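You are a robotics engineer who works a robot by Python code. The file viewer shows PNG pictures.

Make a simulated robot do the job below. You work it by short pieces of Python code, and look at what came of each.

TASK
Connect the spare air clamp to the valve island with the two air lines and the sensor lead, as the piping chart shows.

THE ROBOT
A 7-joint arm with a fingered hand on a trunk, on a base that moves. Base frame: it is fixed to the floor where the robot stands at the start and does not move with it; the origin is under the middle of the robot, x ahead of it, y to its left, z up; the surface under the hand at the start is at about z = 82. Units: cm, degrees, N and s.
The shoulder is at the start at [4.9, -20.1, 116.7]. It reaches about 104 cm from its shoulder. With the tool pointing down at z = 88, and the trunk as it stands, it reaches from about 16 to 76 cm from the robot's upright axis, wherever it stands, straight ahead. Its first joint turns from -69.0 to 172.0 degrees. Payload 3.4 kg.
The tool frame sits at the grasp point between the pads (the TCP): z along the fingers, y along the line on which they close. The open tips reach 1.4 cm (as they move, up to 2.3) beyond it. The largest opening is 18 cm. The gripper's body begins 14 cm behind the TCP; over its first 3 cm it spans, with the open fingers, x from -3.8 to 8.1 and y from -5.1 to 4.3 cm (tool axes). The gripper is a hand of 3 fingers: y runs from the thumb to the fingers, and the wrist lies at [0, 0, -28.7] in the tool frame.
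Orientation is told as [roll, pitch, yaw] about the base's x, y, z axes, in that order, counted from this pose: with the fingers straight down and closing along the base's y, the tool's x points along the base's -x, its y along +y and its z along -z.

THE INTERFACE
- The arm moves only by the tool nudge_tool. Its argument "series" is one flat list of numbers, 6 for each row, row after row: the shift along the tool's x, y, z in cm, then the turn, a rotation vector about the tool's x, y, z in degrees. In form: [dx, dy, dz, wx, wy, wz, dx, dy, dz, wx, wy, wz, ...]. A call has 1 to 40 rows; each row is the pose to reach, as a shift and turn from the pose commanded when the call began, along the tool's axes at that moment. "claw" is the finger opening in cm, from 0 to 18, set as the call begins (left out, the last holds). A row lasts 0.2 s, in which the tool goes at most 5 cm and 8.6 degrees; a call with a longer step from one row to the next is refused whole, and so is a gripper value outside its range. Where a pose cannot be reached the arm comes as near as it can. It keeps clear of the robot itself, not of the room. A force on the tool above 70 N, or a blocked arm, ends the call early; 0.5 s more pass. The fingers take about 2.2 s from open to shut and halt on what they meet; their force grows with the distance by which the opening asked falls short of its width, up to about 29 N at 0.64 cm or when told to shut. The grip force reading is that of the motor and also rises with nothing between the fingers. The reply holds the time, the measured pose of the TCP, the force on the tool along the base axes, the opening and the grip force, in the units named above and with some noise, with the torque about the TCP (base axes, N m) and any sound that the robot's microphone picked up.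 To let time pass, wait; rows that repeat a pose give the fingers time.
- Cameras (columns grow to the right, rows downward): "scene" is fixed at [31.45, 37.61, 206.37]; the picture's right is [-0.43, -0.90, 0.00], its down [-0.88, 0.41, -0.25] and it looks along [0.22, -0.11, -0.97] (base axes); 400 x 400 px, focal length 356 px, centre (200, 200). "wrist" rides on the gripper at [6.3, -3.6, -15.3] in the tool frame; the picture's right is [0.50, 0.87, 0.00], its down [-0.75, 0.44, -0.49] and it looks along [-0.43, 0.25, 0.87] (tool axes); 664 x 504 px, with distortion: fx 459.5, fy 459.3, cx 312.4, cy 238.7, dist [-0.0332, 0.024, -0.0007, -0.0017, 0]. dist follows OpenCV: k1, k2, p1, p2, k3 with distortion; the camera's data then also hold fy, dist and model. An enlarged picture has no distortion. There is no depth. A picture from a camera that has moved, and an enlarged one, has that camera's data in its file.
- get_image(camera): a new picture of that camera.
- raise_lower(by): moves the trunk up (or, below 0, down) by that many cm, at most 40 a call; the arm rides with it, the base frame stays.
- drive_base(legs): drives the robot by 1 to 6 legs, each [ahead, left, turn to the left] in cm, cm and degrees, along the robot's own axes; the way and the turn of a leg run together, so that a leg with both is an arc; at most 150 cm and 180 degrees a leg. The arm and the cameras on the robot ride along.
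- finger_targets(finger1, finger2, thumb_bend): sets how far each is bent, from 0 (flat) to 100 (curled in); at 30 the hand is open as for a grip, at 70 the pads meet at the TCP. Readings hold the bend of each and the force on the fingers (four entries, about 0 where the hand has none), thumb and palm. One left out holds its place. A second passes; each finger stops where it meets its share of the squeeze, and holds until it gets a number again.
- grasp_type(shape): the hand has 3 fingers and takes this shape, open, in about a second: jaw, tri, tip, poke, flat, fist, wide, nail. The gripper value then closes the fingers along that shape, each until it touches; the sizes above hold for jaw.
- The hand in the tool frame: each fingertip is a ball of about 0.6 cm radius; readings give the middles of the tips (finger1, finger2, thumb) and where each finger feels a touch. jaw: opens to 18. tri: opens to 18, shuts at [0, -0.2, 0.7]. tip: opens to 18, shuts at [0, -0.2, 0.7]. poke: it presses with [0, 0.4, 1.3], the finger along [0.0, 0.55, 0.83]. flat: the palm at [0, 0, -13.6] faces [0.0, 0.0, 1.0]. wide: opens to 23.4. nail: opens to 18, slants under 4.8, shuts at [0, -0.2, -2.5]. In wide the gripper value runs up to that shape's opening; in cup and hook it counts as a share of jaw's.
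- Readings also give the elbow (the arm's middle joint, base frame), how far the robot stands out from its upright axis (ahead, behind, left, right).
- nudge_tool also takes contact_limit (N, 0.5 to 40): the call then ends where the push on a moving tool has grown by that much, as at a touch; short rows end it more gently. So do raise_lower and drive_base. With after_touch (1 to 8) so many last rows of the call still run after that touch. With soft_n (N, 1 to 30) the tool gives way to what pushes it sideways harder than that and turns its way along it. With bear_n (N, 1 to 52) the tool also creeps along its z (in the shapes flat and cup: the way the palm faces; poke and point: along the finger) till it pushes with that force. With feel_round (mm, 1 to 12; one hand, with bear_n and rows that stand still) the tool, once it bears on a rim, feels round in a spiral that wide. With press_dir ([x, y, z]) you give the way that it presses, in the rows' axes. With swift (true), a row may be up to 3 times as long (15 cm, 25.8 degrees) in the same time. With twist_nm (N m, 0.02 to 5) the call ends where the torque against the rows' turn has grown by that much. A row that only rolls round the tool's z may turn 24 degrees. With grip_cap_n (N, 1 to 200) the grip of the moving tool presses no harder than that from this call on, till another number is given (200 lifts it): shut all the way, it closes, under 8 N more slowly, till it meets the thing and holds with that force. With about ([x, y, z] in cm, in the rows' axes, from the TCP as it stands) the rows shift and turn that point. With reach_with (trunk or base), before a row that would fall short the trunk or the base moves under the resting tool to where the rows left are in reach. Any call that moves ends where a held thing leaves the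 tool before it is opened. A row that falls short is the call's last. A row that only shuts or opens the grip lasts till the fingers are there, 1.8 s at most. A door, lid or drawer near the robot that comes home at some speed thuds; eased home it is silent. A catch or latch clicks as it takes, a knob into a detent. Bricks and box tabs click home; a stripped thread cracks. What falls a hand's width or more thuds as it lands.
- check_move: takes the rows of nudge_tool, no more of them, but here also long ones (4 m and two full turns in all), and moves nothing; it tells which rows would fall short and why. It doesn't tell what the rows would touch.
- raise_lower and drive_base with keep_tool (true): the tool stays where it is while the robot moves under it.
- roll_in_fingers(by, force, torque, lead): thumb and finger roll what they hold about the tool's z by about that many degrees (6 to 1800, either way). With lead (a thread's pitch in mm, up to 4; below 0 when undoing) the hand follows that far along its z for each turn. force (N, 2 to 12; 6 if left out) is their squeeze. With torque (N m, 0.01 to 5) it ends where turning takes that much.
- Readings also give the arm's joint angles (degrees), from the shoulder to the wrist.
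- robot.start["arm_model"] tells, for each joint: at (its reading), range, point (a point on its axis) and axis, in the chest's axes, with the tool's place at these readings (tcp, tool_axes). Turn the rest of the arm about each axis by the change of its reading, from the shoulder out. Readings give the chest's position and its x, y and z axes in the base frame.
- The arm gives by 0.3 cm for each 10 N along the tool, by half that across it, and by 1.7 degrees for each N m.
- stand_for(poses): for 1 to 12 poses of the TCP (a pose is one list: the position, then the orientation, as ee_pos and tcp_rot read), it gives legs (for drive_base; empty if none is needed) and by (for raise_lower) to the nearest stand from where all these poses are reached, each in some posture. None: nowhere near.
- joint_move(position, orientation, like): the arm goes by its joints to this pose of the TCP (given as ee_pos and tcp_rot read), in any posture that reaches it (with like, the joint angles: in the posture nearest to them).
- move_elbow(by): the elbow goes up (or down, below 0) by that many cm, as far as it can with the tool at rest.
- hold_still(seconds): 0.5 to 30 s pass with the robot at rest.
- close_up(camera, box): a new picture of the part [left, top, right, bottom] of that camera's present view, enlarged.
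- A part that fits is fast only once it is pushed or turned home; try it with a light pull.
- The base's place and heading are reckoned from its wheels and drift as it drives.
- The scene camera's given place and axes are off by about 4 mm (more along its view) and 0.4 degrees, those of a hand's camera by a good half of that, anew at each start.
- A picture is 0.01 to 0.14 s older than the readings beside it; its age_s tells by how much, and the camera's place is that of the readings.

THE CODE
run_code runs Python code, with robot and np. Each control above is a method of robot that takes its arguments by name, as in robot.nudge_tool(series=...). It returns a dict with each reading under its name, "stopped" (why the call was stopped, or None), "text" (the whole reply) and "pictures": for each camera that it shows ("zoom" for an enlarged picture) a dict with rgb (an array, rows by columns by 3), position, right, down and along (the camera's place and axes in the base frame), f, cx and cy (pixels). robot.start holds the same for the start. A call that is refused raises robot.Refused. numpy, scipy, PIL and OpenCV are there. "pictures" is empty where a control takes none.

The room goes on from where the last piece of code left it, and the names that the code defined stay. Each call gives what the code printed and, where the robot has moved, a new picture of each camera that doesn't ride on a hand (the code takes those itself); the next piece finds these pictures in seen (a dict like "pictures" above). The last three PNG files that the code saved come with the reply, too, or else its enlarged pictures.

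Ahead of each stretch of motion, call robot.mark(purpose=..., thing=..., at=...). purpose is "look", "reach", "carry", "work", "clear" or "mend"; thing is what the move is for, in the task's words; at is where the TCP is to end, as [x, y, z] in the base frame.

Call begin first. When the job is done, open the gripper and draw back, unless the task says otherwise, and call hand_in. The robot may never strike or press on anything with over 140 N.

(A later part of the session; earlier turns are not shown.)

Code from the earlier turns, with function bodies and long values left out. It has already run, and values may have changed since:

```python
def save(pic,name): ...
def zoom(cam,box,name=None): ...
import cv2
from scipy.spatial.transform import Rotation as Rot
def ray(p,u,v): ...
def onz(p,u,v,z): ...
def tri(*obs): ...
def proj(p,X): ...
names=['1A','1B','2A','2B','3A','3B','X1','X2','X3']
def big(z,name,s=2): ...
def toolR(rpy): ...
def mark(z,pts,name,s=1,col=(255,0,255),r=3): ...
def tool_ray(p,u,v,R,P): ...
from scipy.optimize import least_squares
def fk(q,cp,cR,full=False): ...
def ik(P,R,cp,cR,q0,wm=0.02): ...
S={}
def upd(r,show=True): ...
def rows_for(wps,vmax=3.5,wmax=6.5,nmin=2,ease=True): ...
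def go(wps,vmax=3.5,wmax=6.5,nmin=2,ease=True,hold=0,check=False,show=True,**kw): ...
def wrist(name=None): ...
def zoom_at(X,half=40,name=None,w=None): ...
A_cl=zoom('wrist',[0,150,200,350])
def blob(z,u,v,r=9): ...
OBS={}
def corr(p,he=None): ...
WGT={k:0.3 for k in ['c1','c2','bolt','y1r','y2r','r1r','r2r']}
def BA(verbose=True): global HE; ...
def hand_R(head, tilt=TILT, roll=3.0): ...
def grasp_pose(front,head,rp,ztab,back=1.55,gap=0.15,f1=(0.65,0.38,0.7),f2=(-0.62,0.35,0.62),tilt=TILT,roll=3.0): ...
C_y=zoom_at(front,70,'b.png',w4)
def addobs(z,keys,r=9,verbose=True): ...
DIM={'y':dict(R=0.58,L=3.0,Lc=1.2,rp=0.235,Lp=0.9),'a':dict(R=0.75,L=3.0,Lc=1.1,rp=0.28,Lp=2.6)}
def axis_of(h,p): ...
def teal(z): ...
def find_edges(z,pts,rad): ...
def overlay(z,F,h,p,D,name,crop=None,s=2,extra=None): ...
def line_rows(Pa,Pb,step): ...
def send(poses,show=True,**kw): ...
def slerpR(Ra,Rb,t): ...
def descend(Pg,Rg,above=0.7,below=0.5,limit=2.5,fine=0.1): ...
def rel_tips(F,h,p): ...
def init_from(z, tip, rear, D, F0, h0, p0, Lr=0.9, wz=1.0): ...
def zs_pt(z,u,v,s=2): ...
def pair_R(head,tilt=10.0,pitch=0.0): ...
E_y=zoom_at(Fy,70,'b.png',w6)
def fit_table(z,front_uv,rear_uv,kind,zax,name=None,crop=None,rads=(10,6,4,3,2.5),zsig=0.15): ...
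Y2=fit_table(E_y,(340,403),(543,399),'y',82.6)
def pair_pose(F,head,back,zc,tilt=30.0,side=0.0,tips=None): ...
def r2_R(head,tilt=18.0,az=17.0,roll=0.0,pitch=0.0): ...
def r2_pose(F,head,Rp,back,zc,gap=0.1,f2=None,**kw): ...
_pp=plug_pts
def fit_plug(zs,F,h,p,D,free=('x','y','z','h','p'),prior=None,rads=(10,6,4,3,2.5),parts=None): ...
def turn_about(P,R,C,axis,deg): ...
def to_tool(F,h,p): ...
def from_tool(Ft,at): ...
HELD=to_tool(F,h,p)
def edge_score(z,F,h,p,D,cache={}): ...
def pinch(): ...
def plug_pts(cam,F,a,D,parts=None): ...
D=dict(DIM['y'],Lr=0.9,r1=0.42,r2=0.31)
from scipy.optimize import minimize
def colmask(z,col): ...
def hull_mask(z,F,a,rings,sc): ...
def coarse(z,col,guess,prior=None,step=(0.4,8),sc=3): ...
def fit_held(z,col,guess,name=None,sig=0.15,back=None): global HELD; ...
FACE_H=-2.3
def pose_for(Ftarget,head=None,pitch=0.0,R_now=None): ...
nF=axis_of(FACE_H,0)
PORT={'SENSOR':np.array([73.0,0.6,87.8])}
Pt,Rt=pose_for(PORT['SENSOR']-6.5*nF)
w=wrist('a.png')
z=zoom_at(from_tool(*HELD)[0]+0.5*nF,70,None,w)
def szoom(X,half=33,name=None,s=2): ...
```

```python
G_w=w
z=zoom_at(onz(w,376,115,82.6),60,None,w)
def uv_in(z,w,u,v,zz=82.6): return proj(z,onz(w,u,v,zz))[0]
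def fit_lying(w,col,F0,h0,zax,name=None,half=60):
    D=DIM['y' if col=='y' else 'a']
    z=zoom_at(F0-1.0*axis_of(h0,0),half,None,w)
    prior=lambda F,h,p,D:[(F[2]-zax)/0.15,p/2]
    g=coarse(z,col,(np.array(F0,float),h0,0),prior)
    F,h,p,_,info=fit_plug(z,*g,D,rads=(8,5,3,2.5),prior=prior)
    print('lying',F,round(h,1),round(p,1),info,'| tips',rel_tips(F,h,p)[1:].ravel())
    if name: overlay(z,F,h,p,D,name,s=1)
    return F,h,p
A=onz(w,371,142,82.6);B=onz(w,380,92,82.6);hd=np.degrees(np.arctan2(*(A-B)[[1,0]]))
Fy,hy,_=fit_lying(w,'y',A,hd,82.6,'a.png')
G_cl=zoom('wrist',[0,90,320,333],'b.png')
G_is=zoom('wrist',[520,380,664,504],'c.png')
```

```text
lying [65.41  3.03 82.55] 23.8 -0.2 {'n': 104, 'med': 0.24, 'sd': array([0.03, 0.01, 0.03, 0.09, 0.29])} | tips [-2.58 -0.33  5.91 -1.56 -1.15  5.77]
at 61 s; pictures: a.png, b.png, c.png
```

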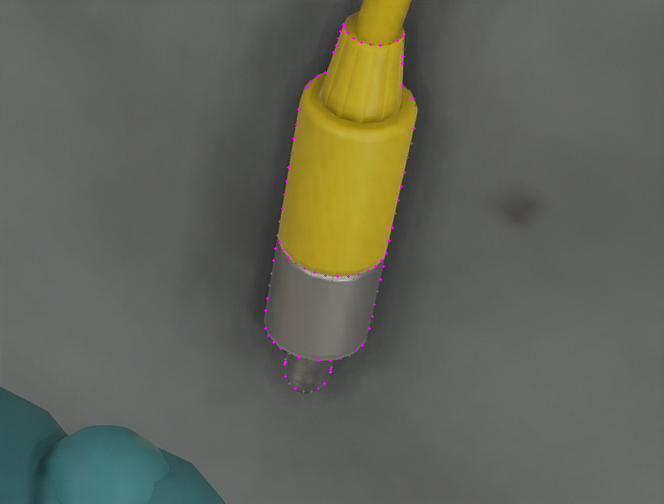

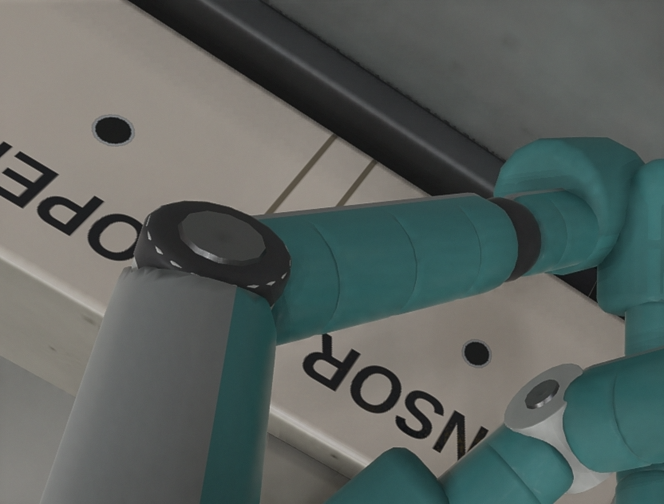

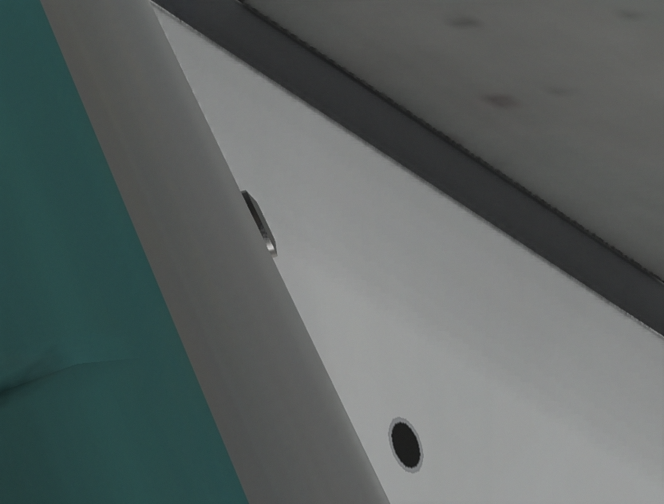

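```python
OBS['SENSOR'].append((G_cl,*blob(G_cl,476,353,22)))
OBS['OPEN'].append((G_cl,*blob(G_cl,113,130,28)))
OBS['X3'].append((G_is,*blob(G_is,405,445,34)))
OBS['1A']=OBS['1A'][:2]
OBS.pop('spot1',None)
def vkey(p): return tuple(np.round(p['position'],2))
HOLES=names+['SENSOR','OPEN','SHUT']
def BA2(verbose=True,init=None):
    keys=[k for k in OBS if len(OBS[k])>=2]
    views=sorted({vkey(p) for k in keys for p,u,v in OBS[k]});nv=len(views);vi={v:i for i,v in enumerate(views)}
    X0=np.array([tri(*OBS[k])[0] for k in keys])
    def f(x):
        he=x[:6];E=x[6:6+6*nv].reshape(-1,6);X=x[6+6*nv:].reshape(-1,3);res=[he[:3]/0.2,he[3:]/0.22,(E[:,:3]/0.1).ravel(),(E[:,3:]/0.15).ravel()]
        cache={}
        for k,Xk in zip(keys,X):
            for p,u,v in OBS[k]:
                if id(p) not in cache: cache[id(p)]=corr(p,he+E[vi[vkey(p)]])
                res.append((proj(cache[id(p)],Xk)[0]-[u,v])/p['f']/0.0005*WGT.get(k,1))
        I=np.array([Xk for k,Xk in zip(keys,X) if k in names]);res.append((I[:,2]-I[:,2].mean())/0.06)
        res.append((I[:,0]-np.polyval(np.polyfit(I[:,1],I[:,0],1),I[:,1]))/0.02)
        C=np.array([Xk for k,Xk in zip(keys,X) if k in ('SENSOR','OPEN','SHUT')]);res.append((C[:,2]-C[:,2].mean())/0.04)
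        return np.concatenate(res)
    s=least_squares(f,np.r_[np.zeros(6+6*nv),X0.ravel()],loss='soft_l1',max_nfev=25)
    out={k:X for k,X in zip(keys,s.x[6+6*nv:].reshape(-1,3))}
    if verbose:
        print('HE',s.x[:6],'rms',np.sqrt(np.mean(s.fun**2)).round(2));print(s.x[6:6+6*nv].reshape(-1,6))
        for k in keys: print(' ',k,out[k])
    return out,s.x[:6]
PTS,HE=BA2()
```

```text
HE [ 0.12  0.07  0.49  0.06 -0.36 -0.02] rms 5.03
[[-0.01 -0.05 -0.17 -0.15  0.29  0.14]
 [ 0.3  -0.02 -0.37 -0.06  0.22 -0.01]
 [ 0.06  0.03 -0.14 -0.16  0.01 -0.09]
 [-0.28  0.1   1.89  0.65 -1.1  -0.01]]
  1A [75.05 62.75 87.71]
  1B [74.88 58.53 87.72]
  2A [74.69 53.71 87.74]
  2B [74.51 49.5  87.74]
  3A [74.32 44.7  87.75]
  3B [74.15 40.51 87.76]
  X1 [73.87 33.63 87.76]
  X2 [73.69 29.14 87.77]
  X3 [73.5  24.67 87.77]
  SENSOR [72.44  0.67 87.85]
  OPEN [72.3  -8.86 87.88]
  c1 [73.43 21.77 94.18]
  c2 [73.55 21.78 83.15]
  bolt [74.98 20.05 83.25]
  y1r [52.96  5.94 82.33]
  y2r [49.94  8.55 82.21]
  r1r [45.62 21.93 82.48]
  r2r [41.83 23.3  82.55]
at 61 s; pictures: none, as the robot has not moved
```

```python
for k in ('X3','X2','X1'): print(k,proj(G_is,PTS[k]))
for k in ('SENSOR','OPEN'): print(k,tri(*OBS[k]))
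print(OBS['X3'][-1][1:], tri(OBS['X3'][0],OBS['X3'][-1]),tri(OBS['X2'][0],OBS['X3'][-1]))
save(G_w,'a.png')
```

```text
X3 [[229.03 329.29]]
X2 [[426.08 451.05]]
X1 [[612.32 566.05]]
SENSOR (array([72.66,  0.58, 87.87]), [0.18, 0.14, 0.12])
OPEN (array([72.06, -9.2 , 87.99]), [0.07, 0.07])
(np.float64(405.41468175269426), np.float64(444.607467501932)) (array([71.11, 24.27, 89.79]), [0.75, 0.75]) (array([73.86, 29.1 , 87.66]), [0.13, 0.13])
at 61 s; pictures: a.png
```

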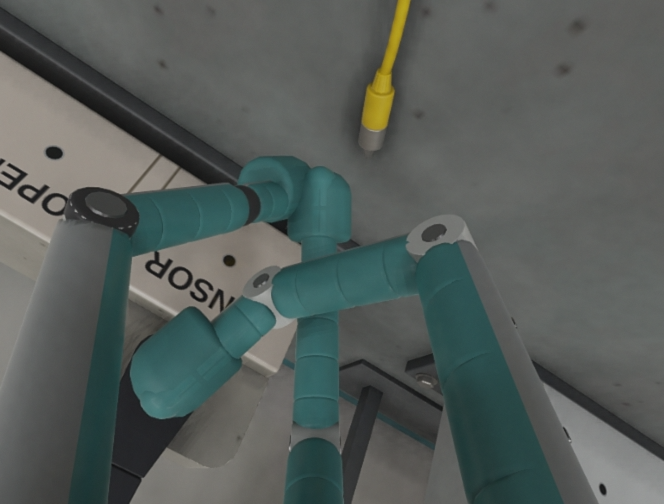

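```python
OBS['X2'].append(OBS['X3'].pop())
PTS,HE=BA2()
robot.mark(purpose='mend',thing='sensor lead plug',at=[63,3,83.3])
r=upd(robot.finger_targets(finger1=100,finger2=71,thumb_bend=61))
KW=dict(tilt=25.0,az=5.0,roll=-7.0)
Pg,Rg=r2_pose(Fy,hy,0.59,1.9,82.85,gap=0.0,**KW)
print(np.array(S['r']['fingertips'])@Rg.T+Pg, Rg@[0,-1.9,0.72]+Pg)
go([(Pg+[0,0,1.6],Rg)],vmax=1.2,wmax=4.5,grip_cap_n=6)
w=wrist('a.png');F,h,p=fit_lying(w,'y',Fy,hy,82.6,'b.png')
```

```text
HE [ 0.1   0.03 -0.13 -0.06 -0.06  0.01] rms 0.23
[[-0.03  0.   -0.   -0.01 -0.08 -0.01]
 [ 0.08 -0.05 -0.06  0.    0.12  0.  ]
 [-0.08  0.02  0.03 -0.03 -0.03  0.01]
 [ 0.06  0.03 -0.    0.01 -0.02 -0.  ]]
  1A [75.03 62.76 87.84]
  1B [74.88 58.55 87.84]
  2A [74.7  53.72 87.85]
  2B [74.54 49.51 87.85]
  3A [74.36 44.69 87.84]
  3B [74.21 40.49 87.85]
  X1 [73.95 33.58 87.85]
  X2 [73.79 29.08 87.85]
  X3 [73.62 24.58 87.84]
  SENSOR [72.75  0.6  87.83]
  OPEN [72.38 -9.34 87.83]
  c1 [73.54 21.66 94.27]
  c2 [73.61 21.65 83.22]
  bolt [75.07 19.94 83.3 ]
  y1r [52.98  5.74 82.35]
  y2r [49.95  8.34 82.31]
  r1r [45.57 21.77 82.6 ]
  r2r [41.76 23.15 82.67]
t 61.9 P [64.11, 1.85, 88.9] rot [-7.9, -29.4, 2.9] F [-0.9, -1.0, -0.5] T [-0.02, 0.0, -0.06] open 7.09 gf 0.1 stopped None
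   tips [[-3.84, -2.19, -7.0], [-0.23, 0.16, 0.61], [0.01, -2.65, 0.78]] bend [100.0, 71.0, 61.0] ff [0.1, 0.1, 0.1, 0.0, 0.0, 0.0] q [52.4, 56.8, -75.3, 106.6, 36.1, -66.8, -32.9]
[[63.79  2.55 91.54]
 [63.19  3.35 82.85]
 [64.4   0.8  83.04]] [64.03  1.45 82.98]
t 64.1 P [62.96, 3.0, 84.72] rot [-10.0, -24.3, 32.3] F [0.4, 0.1, 0.5] T [0.01, 0.0, 0.01] open 7.07 gf 0.2 stopped None
   tips [[-3.84, -2.19, -7.0], [-0.23, 0.16, 0.61], [0.01, -2.65, 0.78]] bend [100.0, 71.0, 61.0] ff [0.0, 0.1, 0.1, 0.1, 0.0, 0.0] q [54.3, 59.0, -79.6, 102.9, 48.0, -54.2, -66.5]
lying [65.27  3.1  82.57] 24.0 -0.2 {'n': 99, 'med': 0.21, 'sd': array([0.03, 0.01, 0.03, 0.07, 0.24])} | tips [-1.7   0.97  1.66 -1.65 -1.85  1.86]
at 64 s; pictures: scene, a.png, b.png
```

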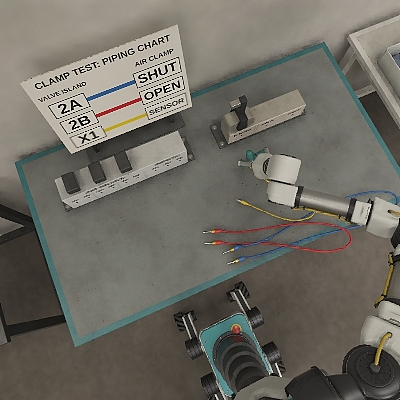

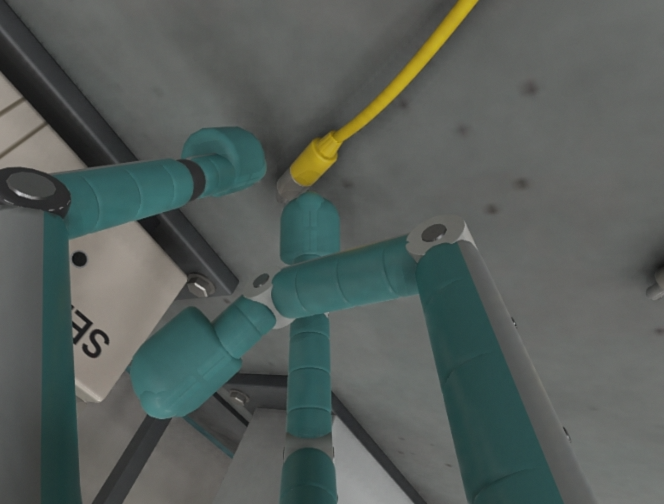

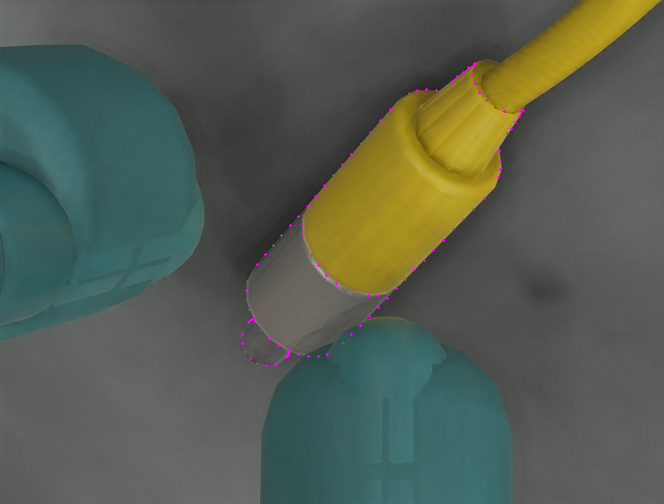

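```python
Fy,hy=F,h
KW=dict(tilt=25.0,az=5.0,roll=-6.0)
Pg,Rg=r2_pose(Fy,hy,0.59,1.95,82.8,gap=0.03,**KW)
robot.mark(purpose='reach',thing='sensor lead plug',at=[float(x) for x in Pg])
r=descend(Pg,Rg,above=0.4,below=0.3,limit=1.8,fine=0.07)
def touches():
    r=S['r'];T=np.array(r['fingertips'])
    for i,t in enumerate(r.get('touch') or []):
        if t is not None: print('   touch',i,'tip',S['R']@T[i]+S['P'],'d',S['R']@(np.array(t)-T[i]))
print(rel_tips(Fy,hy,0)[1:].ravel());touches()
r=upd(robot.finger_targets(thumb_bend=70)); print(r.get('mean force'));touches()
w=wrist('a.png');z=zoom_at(Fy-1.0*axis_of(hy,0),60,None,w)
F,h,p=fit_held(z,'y',(Fy,hy,0),'b.png',sig=0.4)
```

```text
t 67.7 P [62.57, 2.99, 83.25] rot [-8.7, -24.1, 32.2] F [0.7, -1.3, 2.7] T [0.03, -0.01, 0.0] open 7.07 gf 0.9 stopped stopped in row 14: the force on the tool changed by as much as was asked; the commanded pose now lies on the row's line, as far along as the tool got
   tips [[-3.84, -2.19, -7.0], [-0.28, 0.24, 0.55], [0.01, -2.65, 0.78]] bend [100.0, 71.0, 61.0] ff [0.1, 2.3, 0.1, 0.1, 0.0, 0.0] q [53.1, 58.6, -79.8, 101.5, 48.7, -52.2, -67.6]
[-2.05  1.22  0.26 -1.99 -1.69  0.34]
   touch 1 tip [62.9   3.38 82.83] d [ 0.    0.15 -0.82]
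t 68.9 P [62.68, 3.1, 83.42] rot [-9.1, -24.2, 32.2] F [0.7, -1.4, 3.6] T [-0.07, -0.05, 0.0] open 7.3 gf 2.1 stopped None
   tips [[-3.84, -2.19, -7.0], [-0.28, 0.24, 0.55], [-0.07, -2.14, 1.0]] bend [100.0, 71.0, 66.0] ff [0.0, 0.1, 0.0, 0.0, 3.4, 0.0] q [53.2, 58.6, -79.8, 101.6, 48.4, -52.4, -67.4]
[-0.06, -0.98, 3.33]
   touch 2 tip [64.17  1.35 82.86] d [-0.06 -0.35 -0.81]
held: front [65.25  3.05 82.55] head 23.8 pitch -0.2 {'n': 96, 'med': 0.24, 'sd': array([0.03, 0.02, 0.03, 0.07, 0.23])} | in tool [-1.61 -1.13  1.88] [-0.9  -0.08  0.43] | tips [-1.87  1.31  0.45 -1.68 -1.11  0.3 ]
at 69 s; pictures: scene, a.png, b.png
```

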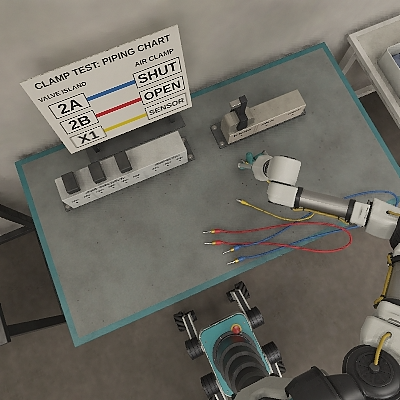

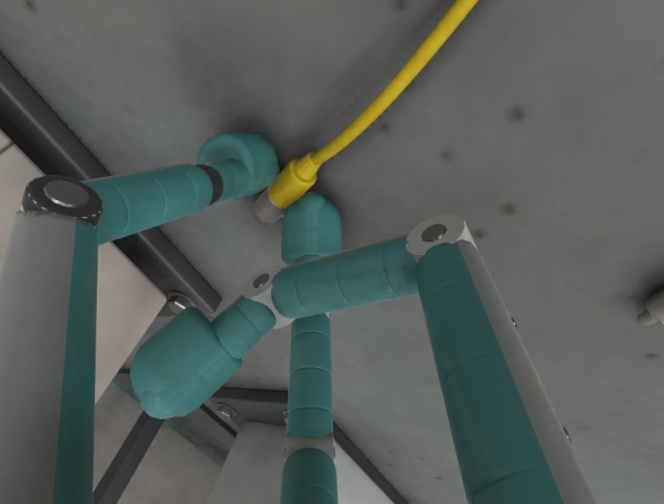

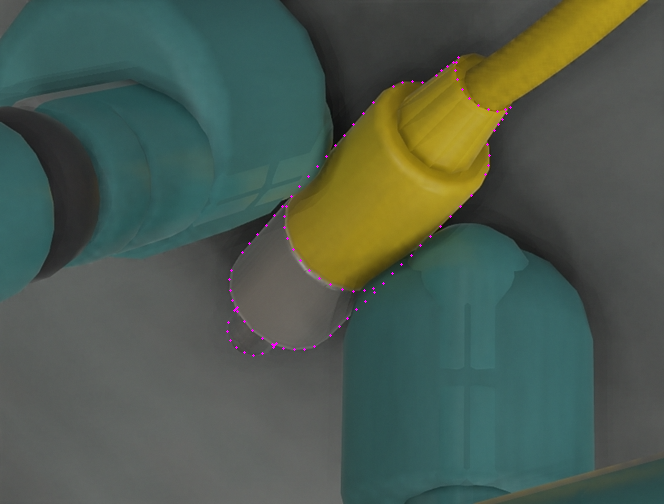

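```python
l=axis_of(hy+90,0)
robot.mark(purpose='reach',thing='sensor lead plug',at=[float(x) for x in S['P']-0.55*l])
r=send([(S['P']-l*d,S['R']) for d in (0.15,0.3,0.45,0.55,0.55,0.55)]);print(r.get('mean force'));touches()
w=wrist();z=zoom_at(Fy-1.0*axis_of(hy,0),60,None,w)
F,h,p=fit_held(z,'y',(F,h,0),'b.png',sig=0.4)
```

```text
t 70.9 P [62.71, 2.72, 83.38] rot [-8.9, -24.2, 32.3] F [-0.5, 1.6, 3.4] T [-0.01, -0.06, 0.02] open 7.28 gf 3.0 stopped None
   tips [[-3.84, -2.19, -7.0], [-0.28, 0.24, 0.55], [0.07, -1.92, 0.93]] bend [100.0, 71.0, 66.0] ff [0.0, 1.7, 0.0, 0.0, 4.1, 0.0] q [53.3, 58.8, -79.7, 101.2, 49.2, -51.9, -68.3]
[-0.32, 0.98, 3.27]
   touch 1 tip [63.05  3.11 82.97] d [ 0.16 -0.5  -0.19]
   touch 2 tip [63.96  1.1  82.78] d [ 0.09  0.01 -0.45]
held: front [65.38  2.88 82.53] head 22.2 pitch -0.2 {'n': 80, 'med': 0.25, 'sd': array([0.03, 0.02, 0.03, 0.08, 0.24])} | in tool [-1.79 -1.01  1.91] [-0.9  -0.11  0.43] | tips [-2.07  1.1   0.43 -1.99 -1.11  0.25]
at 71 s; pictures: scene, b.png
```

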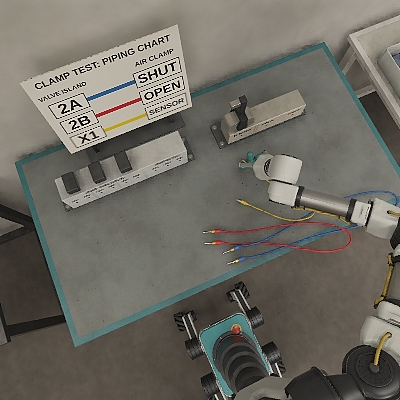

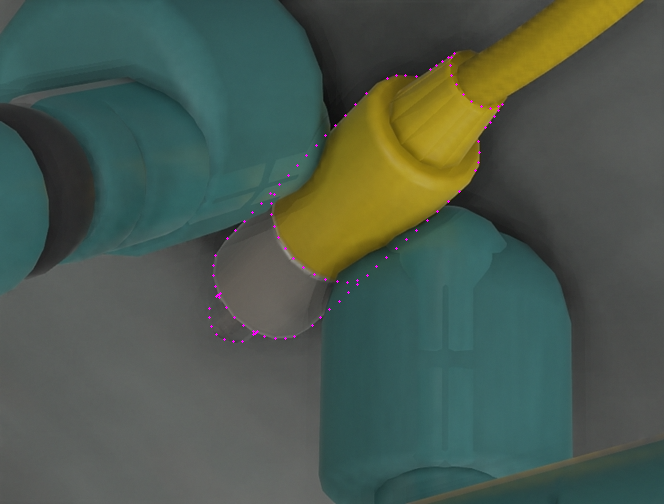

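```python
C=S['R']@np.array(S['r']['fingertips'][2])+S['P']
Pn,Rn=turn_about(S['P'],S['R'],C,axis_of(h,0),-4.5)
go([(Pn,Rn)],wmax=2,vmax=0.5);touches()
r=upd(robot.finger_targets(finger1=100,finger2=71,thumb_bend=70)); print(r.get('mean force'));touches()
w=wrist();z=zoom_at(Fy-1.0*axis_of(hy,0),60,None,w)
F,h,p=fit_held(z,'y',(F,h,0),'a.png',sig=0.4)
```

```text
t 72.6 P [62.79, 2.67, 83.19] rot [-13.9, -23.1, 34.4] F [-0.6, -0.2, 5.4] T [-0.07, -0.04, -0.01] open 7.38 gf 2.4 stopped None
   tips [[-3.84, -2.19, -7.0], [-0.32, 0.25, 0.69], [0.05, -1.75, 1.06]] bend [100.0, 71.0, 68.0] ff [0.1, 1.6, 0.0, 0.1, 4.4, 0.1] q [52.6, 57.9, -80.6, 102.2, 42.4, -54.6, -64.9]
   touch 1 tip [63.23  3.06 82.64] d [ 0.18 -0.33 -0.13]
   touch 2 tip [64.05  1.17 82.61] d [ 0.16 -0.06 -0.45]
t 73.6 P [62.79, 2.64, 83.18] rot [-13.9, -23.1, 34.4] F [0.9, -0.3, 5.2] T [0.01, -0.06, 0.01] open 7.34 gf 6.0 stopped None
   tips [[-3.84, -2.19, -7.0], [-0.32, 0.25, 0.69], [0.03, -1.65, 1.01]] bend [100.0, 71.0, 68.0] ff [0.0, 6.2, 0.0, 0.0, 5.3, 0.1] q [52.6, 57.9, -80.6, 102.2, 42.4, -54.6, -64.9]
[0.42, -0.31, 4.67]
   touch 1 tip [63.23  3.03 82.63] d [ 0.07 -0.18 -0.25]
   touch 2 tip [64.    1.23 82.63] d [-0.06  0.26 -0.13]
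held: front [65.49  2.73 82.56] head 22.2 pitch -0.0 {'n': 77, 'med': 0.21, 'sd': array([0.03, 0.02, 0.03, 0.07, 0.28])} | in tool [-1.86 -1.05  1.77] [-0.9  -0.11  0.42] | tips [-1.98  1.13  0.07 -1.95 -0.83  0.07]
at 74 s; pictures: scene, a.png
```

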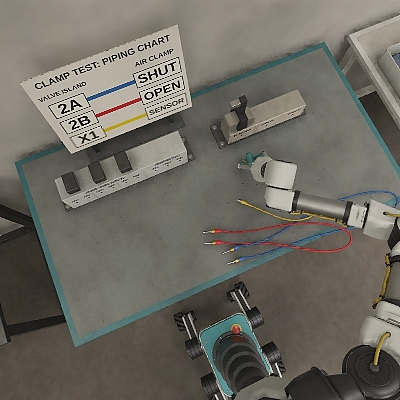

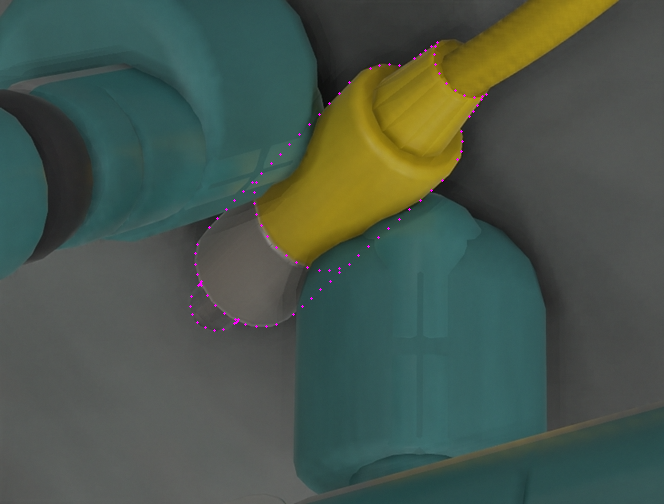

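```python
def look_held(col,name=None,half=60,ahead=-1.0,**k):
    w=wrist();F,h,p=from_tool(*HELD);z=zoom_at(F+ahead*axis_of(h,p),half,None,w)
    return (w,z,*fit_held(z,col,(F,h,p),name,**k))
robot.mark(purpose='carry',thing='sensor lead plug',at=[70.8,1.2,88.5])
go([(S['P']+[0,0,1.6],S['R'])],vmax=0.5);touches()
w,z1,F,h,p=look_held('y','a.png',sig=0.4)
r=upd(robot.hold_still(seconds=2.5));touches()
w,z2,F,h,p=look_held('y','b.png',sig=0.4)
```

```text
t 75.2 P [62.71, 2.66, 84.63] rot [-13.7, -23.0, 34.3] F [0.2, 0.4, -0.9] T [0.01, -0.02, -0.01] open 7.34 gf 4.0 stopped None
   tips [[-3.84, -2.19, -7.0], [-0.32, 0.25, 0.69], [0.03, -1.65, 1.01]] bend [100.0, 71.0, 68.0] ff [0.0, 3.9, 0.0, 0.1, 3.7, 0.0] q [53.5, 58.7, -80.1, 103.9, 43.5, -56.2, -65.1]
   touch 1 tip [63.14  3.05 84.08] d [ 0.12 -0.35 -0.06]
   touch 2 tip [63.92  1.25 84.07] d [-0.23  0.35 -0.04]
held: front [65.39  2.79 83.73] head 22.2 pitch 0.8 {'n': 76, 'med': 0.25, 'sd': array([0.03, 0.02, 0.03, 0.1 , 0.26])} | in tool [-1.75 -0.96  2.01] [-0.91 -0.12  0.41] | tips [-1.98  1.1   0.38 -1.94 -0.86  0.37]
t 77.7 P [62.71, 2.66, 84.63] rot [-13.7, -23.0, 34.3] F [-0.6, -0.7, 0.1] T [-0.01, -0.03, 0.02] open 7.34 gf 4.0 stopped None
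   tips [[-3.84, -2.19, -7.0], [-0.32, 0.25, 0.69], [0.03, -1.65, 1.01]] bend [100.0, 71.0, 68.0] ff [0.0, 3.9, 0.0, 0.0, 3.8, 0.1] q [53.5, 58.7, -80.1, 103.9, 43.5, -56.2, -65.1]
   touch 1 tip [63.14  3.05 84.08] d [ 0.14 -0.31 -0.07]
   touch 2 tip [63.92  1.25 84.07] d [-0.27  0.43 -0.08]
held: front [65.4   2.78 83.72] head 22.2 pitch 0.9 {'n': 77, 'med': 0.24, 'sd': array([0.03, 0.02, 0.03, 0.1 , 0.27])} | in tool [-1.75 -0.97  2.01] [-0.91 -0.12  0.41] | tips [-1.98  1.1   0.39 -1.94 -0.85  0.38]
at 78 s; pictures: scene, a.png, b.png
```

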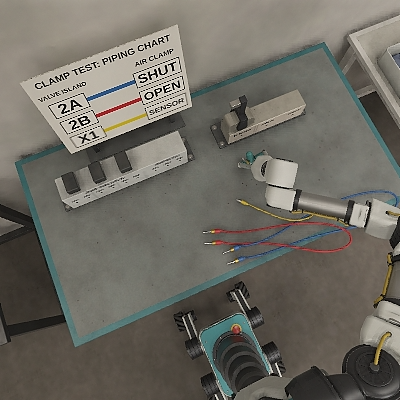

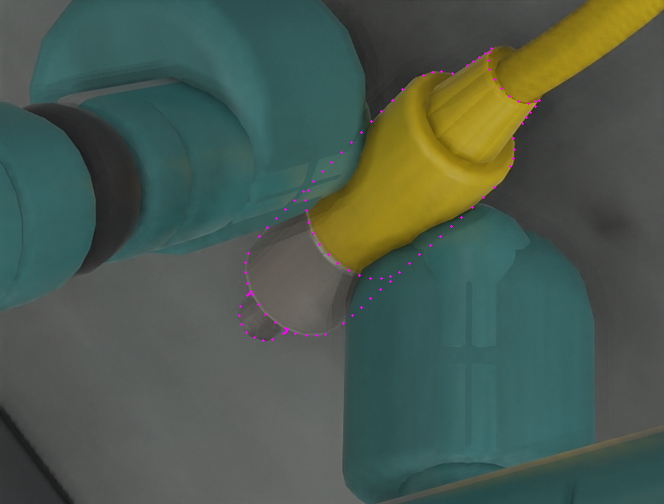

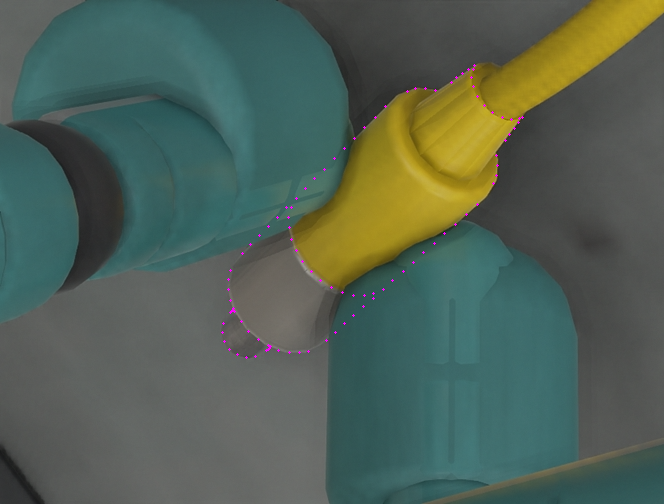

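```python
FACE_H=-2.1;nF=axis_of(FACE_H,0)
PORT={k:PTS[k].copy() for k in PTS if k in HOLES}
Pt,Rt=pose_for(PORT['SENSOR']-3.0*nF)
go([((S['P']+Pt)/2+[-0.5,0,1.0],slerpR(S['R'],Rt,0.5)),(Pt,Rt)],vmax=1.0,wmax=3);touches()
w,z,F,h,p=look_held('y','a.png',ahead=0.5,half=70,sig=0.4)
save(w,'b.png')
sz=szoom(PORT['SENSOR']+[-2,0,0],33,'c.png')
```

```text
t 80.3 P [67.24, 1.78, 88.84] rot [-13.3, -22.1, 10.2] F [0.2, -0.2, 0.2] T [0.0, -0.03, -0.01] open 7.34 gf 4.5 stopped None
   tips [[-3.84, -2.19, -7.0], [-0.32, 0.25, 0.69], [0.03, -1.65, 1.01]] bend [100.0, 71.0, 68.0] ff [0.0, 3.8, 0.0, 0.1, 3.9, 0.0] q [58.2, 49.6, -76.2, 96.8, 43.1, -73.0, -45.8]
   touch 1 tip [67.79  1.96 88.28] d [ 0.02 -0.4  -0.17]
   touch 2 tip [67.76  0.01 88.27] d [-0.05  0.41 -0.09]
held: front [69.78  0.87 87.91] head 1.1 pitch 2.9 {'n': 81, 'med': 0.24, 'sd': array([0.04, 0.01, 0.03, 0.11, 0.3 ])} | in tool [-1.81 -0.91  2.01] [-0.93 -0.08  0.35] | tips [-1.95  1.14  0.48 -2.01 -0.82  0.46]
at 80 s; pictures: scene, a.png, b.png, c.png
```

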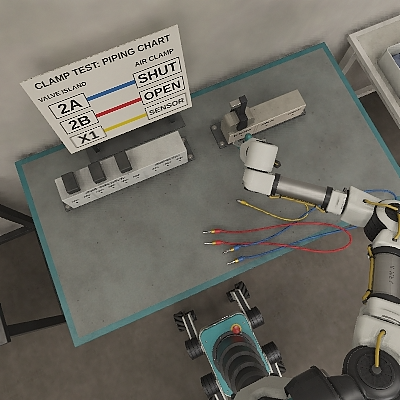

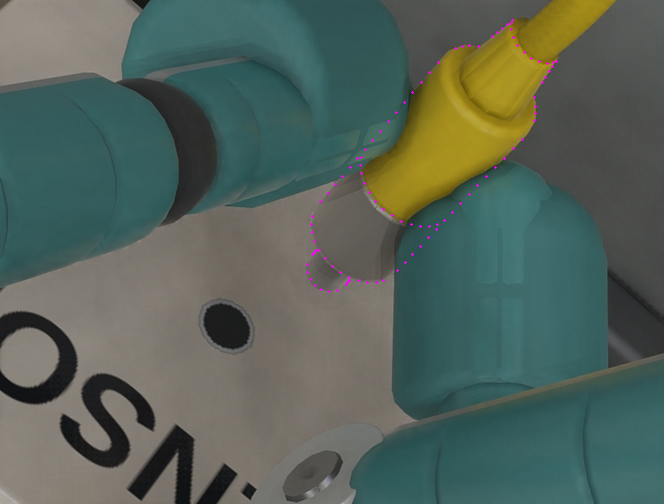

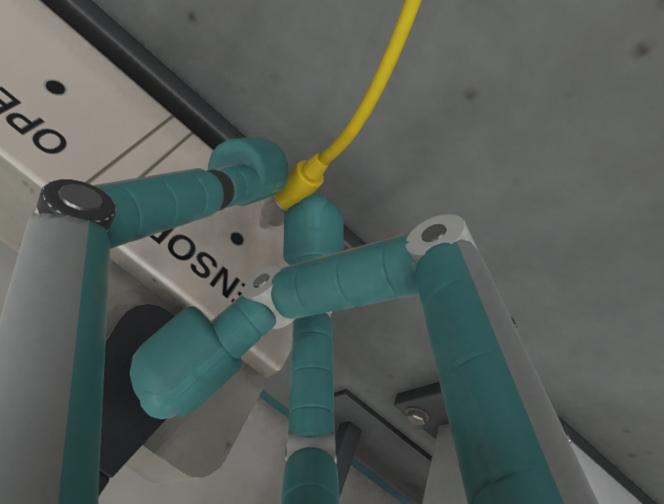

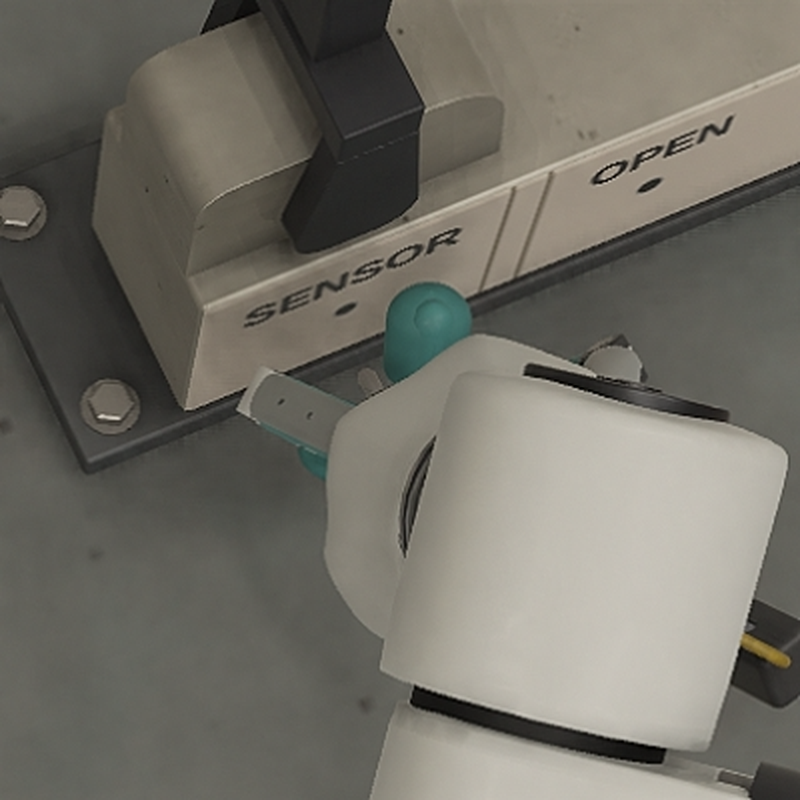

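```python
def hole_px(z,X,r=None):
    u,v=proj(z,X)[0];rr=int(0.5*z['f']/((X-z['position'])@z['along']))+4
    u,v=blob(z,u,v,rr+4);return blob(z,u,v,rr)
def on_face(z,u,v,P0):
    o,d=ray(z,u,v);return o+d*((P0-o)@nF)/(d@nF)
lF=axis_of(FACE_H+90,0)
def fcoord(d): return np.array([d@nF,d@lF,d[2]])
uv=hole_px(z,PORT['SENSOR']);print(uv,proj(z,PORT['SENSOR']))
OBS['SENSOR'].append((z,*uv))
zo=zoom_at(PORT['OPEN'],40,None,w);OBS['OPEN'].append((zo,*hole_px(zo,PORT['OPEN'])))
Hf=on_face(z,*uv,PORT['SENSOR']);tipc=F+(0.9-0.265)*axis_of(h,p)
print('hole on face',Hf,'hole - pin centre (fwd,left,up)',fcoord(Hf-tipc))
for dx in (-0.3,0.3): print(dx,fcoord(on_face(z,*uv,PORT['SENSOR']+dx*nF)-tipc))
# depth from the two holes' spacing in this one picture
for dx in (-0.3,0,0.3):
    A=on_face(z,*uv,PORT['SENSOR']+dx*nF);B=on_face(zo,*OBS['OPEN'][-1][1:],PORT['SENSOR']+dx*nF);print(dx,A,B,np.linalg.norm(A-B))
print('spacing BA',np.linalg.norm(PORT['SENSOR']-PORT['OPEN']))
sh=blob(sz,*zs_pt(sz,346,309),7)
def shifted(sz,uv,X):
    q=dict(sz);d=proj(sz,X)[0]-np.array(uv);q['cx']=sz['cx']-d[0];q['cy']=sz['cy']-d[1];return q
q=shifted(sz,sh,Hf)
print('pin centre by both',tri((q,*zs_pt(sz,368,378)),(z,*proj(z,tipc)[0])),'by fit',tipc)
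print('scene: predicted pin',proj(q,tipc)*2)
for a,b in [((190,330),(424,120)),((243,352),(343,149)),((322,272),(283,219)),((238,248),(418,205))]:
    print('arm',tri((A_cl,*a),(q,*zs_pt(sz,*b))))
print('finger1 tip',S['R']@np.array(S['r']['fingertips'][0])+S['P'])
```

```text
(np.float64(226.34095817494008), np.float64(325.79213837786847)) [[233.35 336.23]]
hole on face [72.74  0.45 87.77] hole - pin centre (fwd,left,up) [ 2.35 -0.34 -0.17]
-0.3 [ 2.05 -0.37  0.06]
0.3 [ 2.65 -0.32 -0.4 ]
-0.3 [72.44  0.43 88.  ] [72.08 -9.33 88.02] 9.770428417412088
0 [72.74  0.45 87.77] [72.38 -9.49 87.79] 9.945954403857792
0.3 [73.04  0.46 87.54] [72.67 -9.65 87.56] 10.1214803903035
spacing BA 9.950545555266938
pin centre by both (array([70.45,  0.88, 87.91]), [0.0, 0.0]) by fit [70.41  0.88 87.94]
scene: predicted pin [[368.3  377.93]]
arm (array([ 72.43,  -0.08, 100.12]), [0.02, 0.02])
arm (array([72.75,  2.1 , 99.78]), [0.04, 0.04])
arm (array([74.97,  1.92, 90.52]), [0.27, 0.27])
arm (array([72.49, -0.88, 94.13]), [0.01, 0.01])
finger1 tip [68.12  1.41 97.06]
at 80 s; pictures: 165_zoom.png
```

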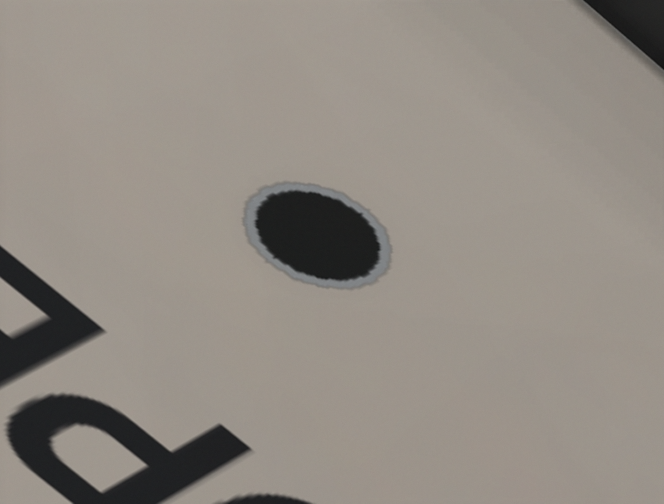

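```python
def aim(Hole,gap,kind,pitch=None,head=None):
    D=DIM[kind];F,h,p=from_tool(*HELD);pitch=p/2 if pitch is None else pitch;head=FACE_H if head is None else head
    c=Hole-(gap+D['rp'])*nF
    return pose_for(c-(D['Lp']-D['rp'])*axis_of(head,pitch),head,pitch)
def offset(z,port,kind,F,h,p):
    D=DIM[kind];uv=hole_px(z,PORT[port]);Hf=on_face(z,*uv,PORT[port]);tipc=F+(D['Lp']-D['rp'])*axis_of(h,p)
    d=fcoord(Hf-tipc);print('hole',Hf,'px',np.round(uv,1),'gap %.2f left %.2f up %.2f'%(d[0]-D['rp'],d[1],d[2]));return Hf,d
Pt,Rt=aim(Hf,0.6,'y',pitch=1.5)
go([(Pt,Rt)],vmax=0.6,wmax=2)
w,z,F,h,p=look_held('y','a.png',ahead=0.3,half=50,sig=0.4)
Hf,d=offset(z,'SENSOR','y',F,h,p)
sz=szoom(PORT['SENSOR']+[-1,0,0],20,'b.png')
```

```text
t 81.7 P [68.95, 1.51, 88.62] rot [-13.2, -21.0, 7.1] F [-0.8, -0.6, -0.4] T [-0.02, 0.02, 0.0] open 7.34 gf 3.8 stopped None
   tips [[-3.84, -2.19, -7.0], [-0.32, 0.25, 0.69], [0.03, -1.65, 1.01]] bend [100.0, 71.0, 68.0] ff [0.0, 3.9, 0.0, 0.0, 3.9, 0.1] q [59.6, 46.4, -75.9, 91.7, 44.4, -74.5, -45.6]
held: front [71.4   0.47 87.97] head -1.9 pitch 2.5 {'n': 62, 'med': 0.15, 'sd': array([0.03, 0.  , 0.03, 0.07, 0.26])} | in tool [-1.92 -0.97  1.7 ] [-0.94 -0.08  0.34] | tips [-1.94  1.13  0.17 -2.01 -0.83  0.16]
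hole [72.75  0.49 88.  ] px [268.3 344.3] gap 0.44 left 0.07 up 0.00
at 82 s; pictures: scene, a.png, b.png
```

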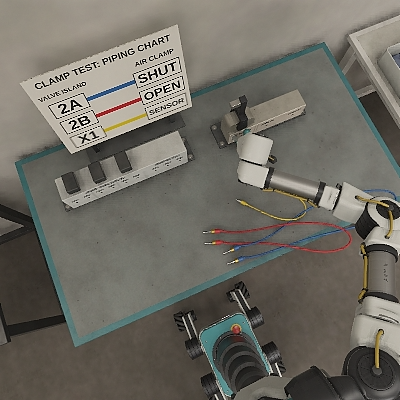

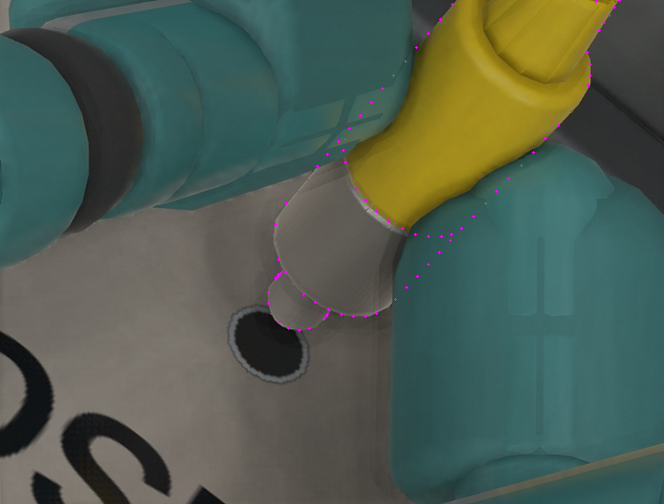

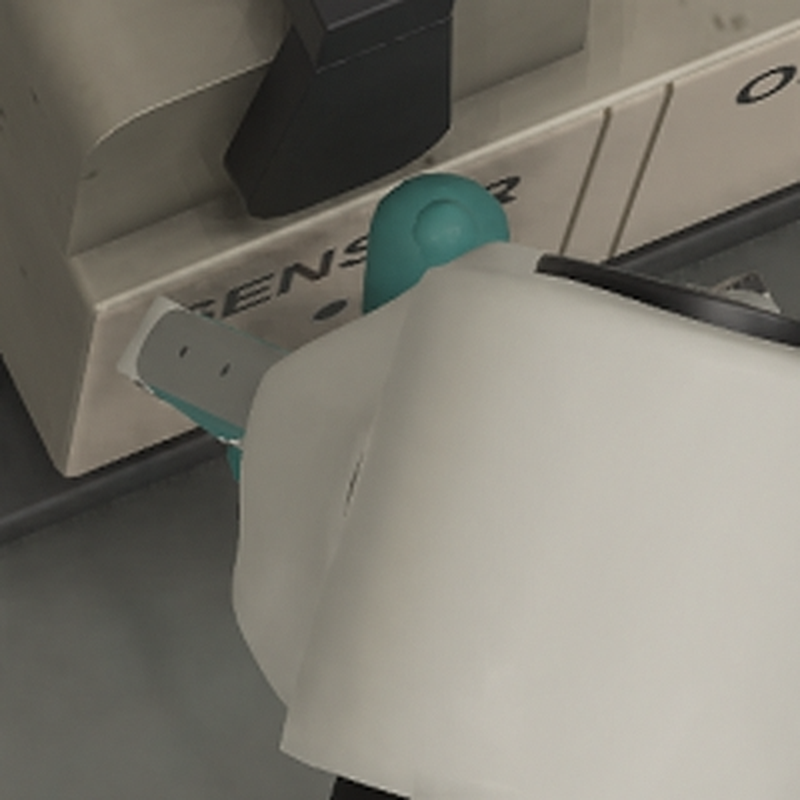

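```python
def push(dist,limit,side=(0,0),step=0.08,**kw):
    P=S['P']+side[0]*lF+[0,0,side[1]];R=S['R'];sg=np.sign(dist)
    L=line_rows(P,P+dist*nF,step)
    r=send([(q,R) for q in L],contact_limit=limit,**kw)
    print('   moved %.2f'%((S['P']-P)@nF),'mean',r.get('mean force'),[l for l in r['text'].split('\n') if 'sound' in l or 'hear' in l or 'click' in l]);return r
robot.mark(purpose='work',thing='sensor lead plug into SENSOR',at=[float(x) for x in S['P']+1.5*nF])
r=push(1.6,2.5,side=(0.06,-0.05));touches()
w,z,F,h,p=look_held('y','a.png',ahead=0.0,half=55,sig=0.4);save(z,'b.png')
```

```text
t 85.1 P [69.56, 1.5, 88.72] rot [-13.3, -20.9, 6.7] F [-0.4, -0.7, -0.9] T [0.01, 0.05, 0.02] open 7.34 gf 3.9 stopped stopped in row 12: the force on the tool changed by as much as was asked; the commanded pose now lies on the row's line, as far along as the tool got
   tips [[-3.84, -2.19, -7.0], [-0.23, 0.31, 0.68], [0.03, -1.65, 1.01]] bend [100.0, 71.0, 68.0] ff [0.0, 3.8, 0.1, 0.0, 4.0, 0.1] q [60.0, 45.5, -75.8, 90.0, 44.8, -74.4, -46.3]
   moved 0.61 mean None []
   touch 1 tip [70.02  1.7  88.12] d [-0.   -0.5  -0.23]
   touch 2 tip [69.96 -0.3  88.15] d [ 0.06  0.34 -0.19]
held: front [71.97  0.6  87.9 ] head -1.5 pitch 4.4 {'n': 60, 'med': 0.21, 'sd': array([0.04, 0.  , 0.03, 0.08, 0.35])} | in tool [-1.85 -0.78  1.81] [-0.95 -0.07  0.31] | tips [-1.96  1.05  0.37 -1.96 -0.96  0.4 ]
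at 85 s; pictures: scene, a.png, b.png
```

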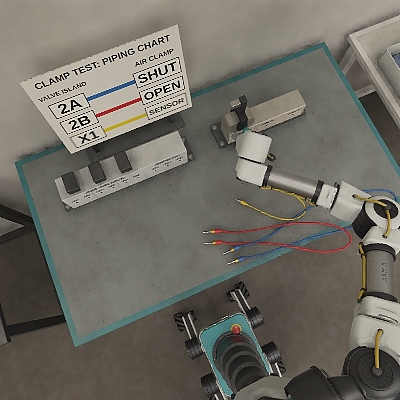

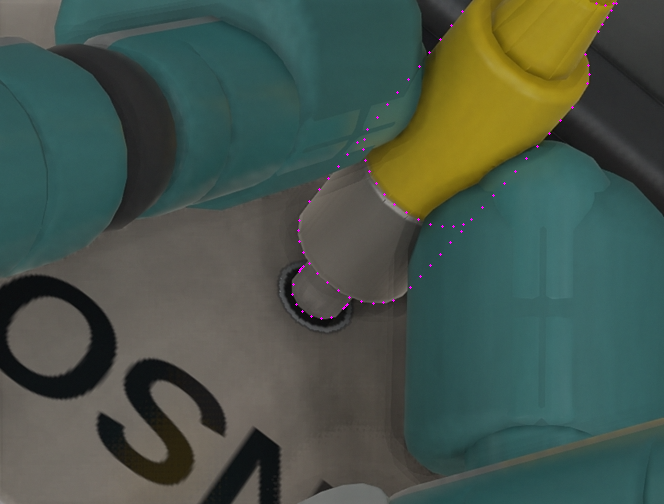

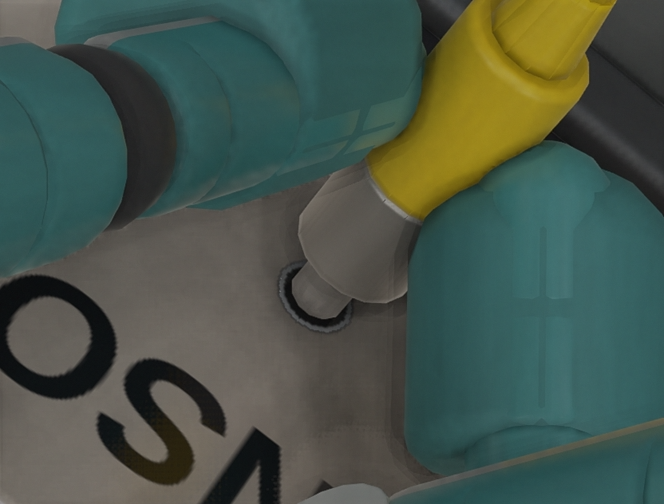

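```python
def push(dist,limit,side=(0,0),step=0.08,blend=3,**kw):
    P=S['P'].copy();R=S['R'];L=line_rows(P,P+dist*nF,step);off=side[0]*lF+np.array([0,0,side[1]])
    r=send([(q+off*min(1,(i+1)/blend),R) for i,q in enumerate(L)],contact_limit=limit,**kw)
    print('   moved %.2f'%((S['P']-P)@nF),'mean',r.get('mean force'),[l for l in r['text'].split('\n') if 'sound' in l or 'hear' in l or 'click' in l]);return r
r=push(1.2,4.5,side=(0.03,0.12),grip_cap_n=9);touches()
w,z,F,h,p=look_held('y','a.png',ahead=0.0,half=55,sig=0.4);save(z,'b.png')
```

```text
t 87.1 P [70.17, 1.46, 88.68] rot [-13.3, -20.9, 6.7] F [-0.4, 0.8, 0.6] T [0.0, 0.0, -0.04] open 7.22 gf 0.0 stopped stopped in row 8: the held thing left the tool; the commanded pose is now the measured one
   tips [[-3.84, -2.19, -7.0], [-0.23, 0.31, 0.68], [-0.01, -0.73, 0.76]] bend [100.0, 71.0, 70.0] ff [0.0, 0.0, 0.0, 0.0, 0.0, 0.0] q [60.3, 44.8, -75.8, 88.9, 45.0, -74.3, -46.8]
   moved 0.61 mean None []
held: front [72.46  1.08 87.34] head -2.1 pitch -22.2 {'n': 17, 'med': 0.17, 'sd': array([0.22, 0.04, 0.2 , 0.54, 0.64])} | in tool [-1.6  -0.15  2.14] [-0.72  0.02  0.69] | tips [-1.99  0.51 -0.02 -2.11 -0.55  0.01]
at 87 s; pictures: scene, a.png, b.png
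```

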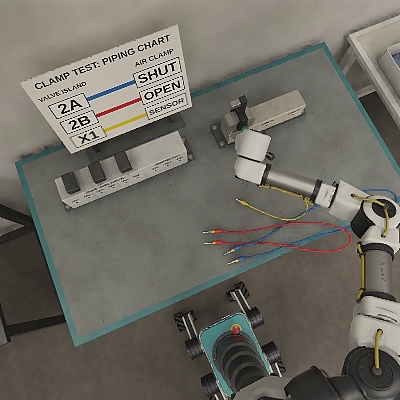

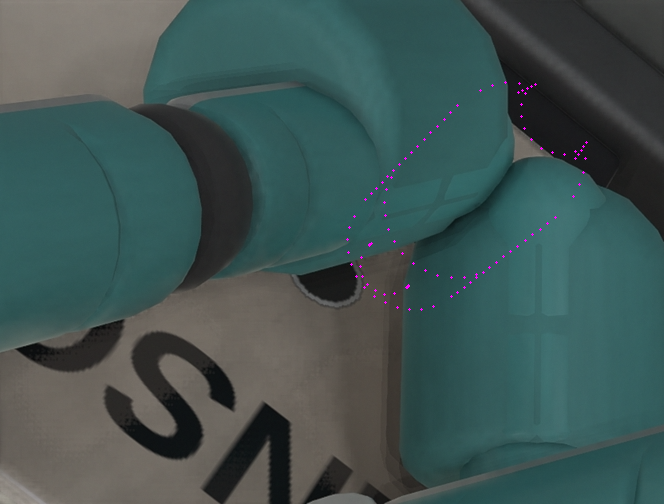

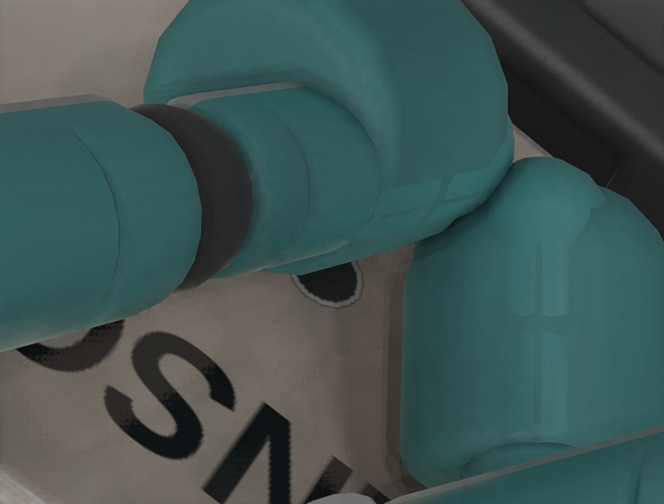

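```python
save(w,'a.png'); print(S['r']['text'])
z=zoom('scene',[200,100,340,240]); big(z,'b.png')
```

```text
time_s: 87.1
ee_pos: [70.17, 1.46, 88.68]
tcp_rot: [-13.3, -20.9, 6.7]
ft_force: [-0.4, 0.8, 0.6]
ft_torque: [0.0, 0.0, -0.04]
opening: 7.22
gripper_force: 0.0
shape: fingers
bend: [100.0, 71.0, 70.0]
finger forces: [0.0, 0.0, 0.0, 0.0, 0.0, 0.0]
fingertips: [[-3.84, -2.19, -7.0], [-0.23, 0.31, 0.68], [-0.01, -0.73, 0.76]]
joint angles: [60.3, 44.8, -75.8, 88.9, 45.0, -74.3, -46.8]
elbow: [26.85, -10.07, 118.46]
joints allow a turn about the tool's z of: [290.0, -140.0]
trunk travel left (down, up): [-43.2, 11.0]
robot x, y, heading: [-1.47, 35.22, -0.4]
stands out: [74.0, 25.5, 25.7, 53.6]
chest position: [-0.38, 34.64, 132.64]
chest axes: [[0.9999, -0.0051, -0.0102], [0.0052, 1.0, 0.0047], [0.0102, -0.0047, 0.9999]]
stopped in row 8: the held thing left the tool; the commanded pose is now the measured one
at 87 s; pictures: a.png, b.png
```

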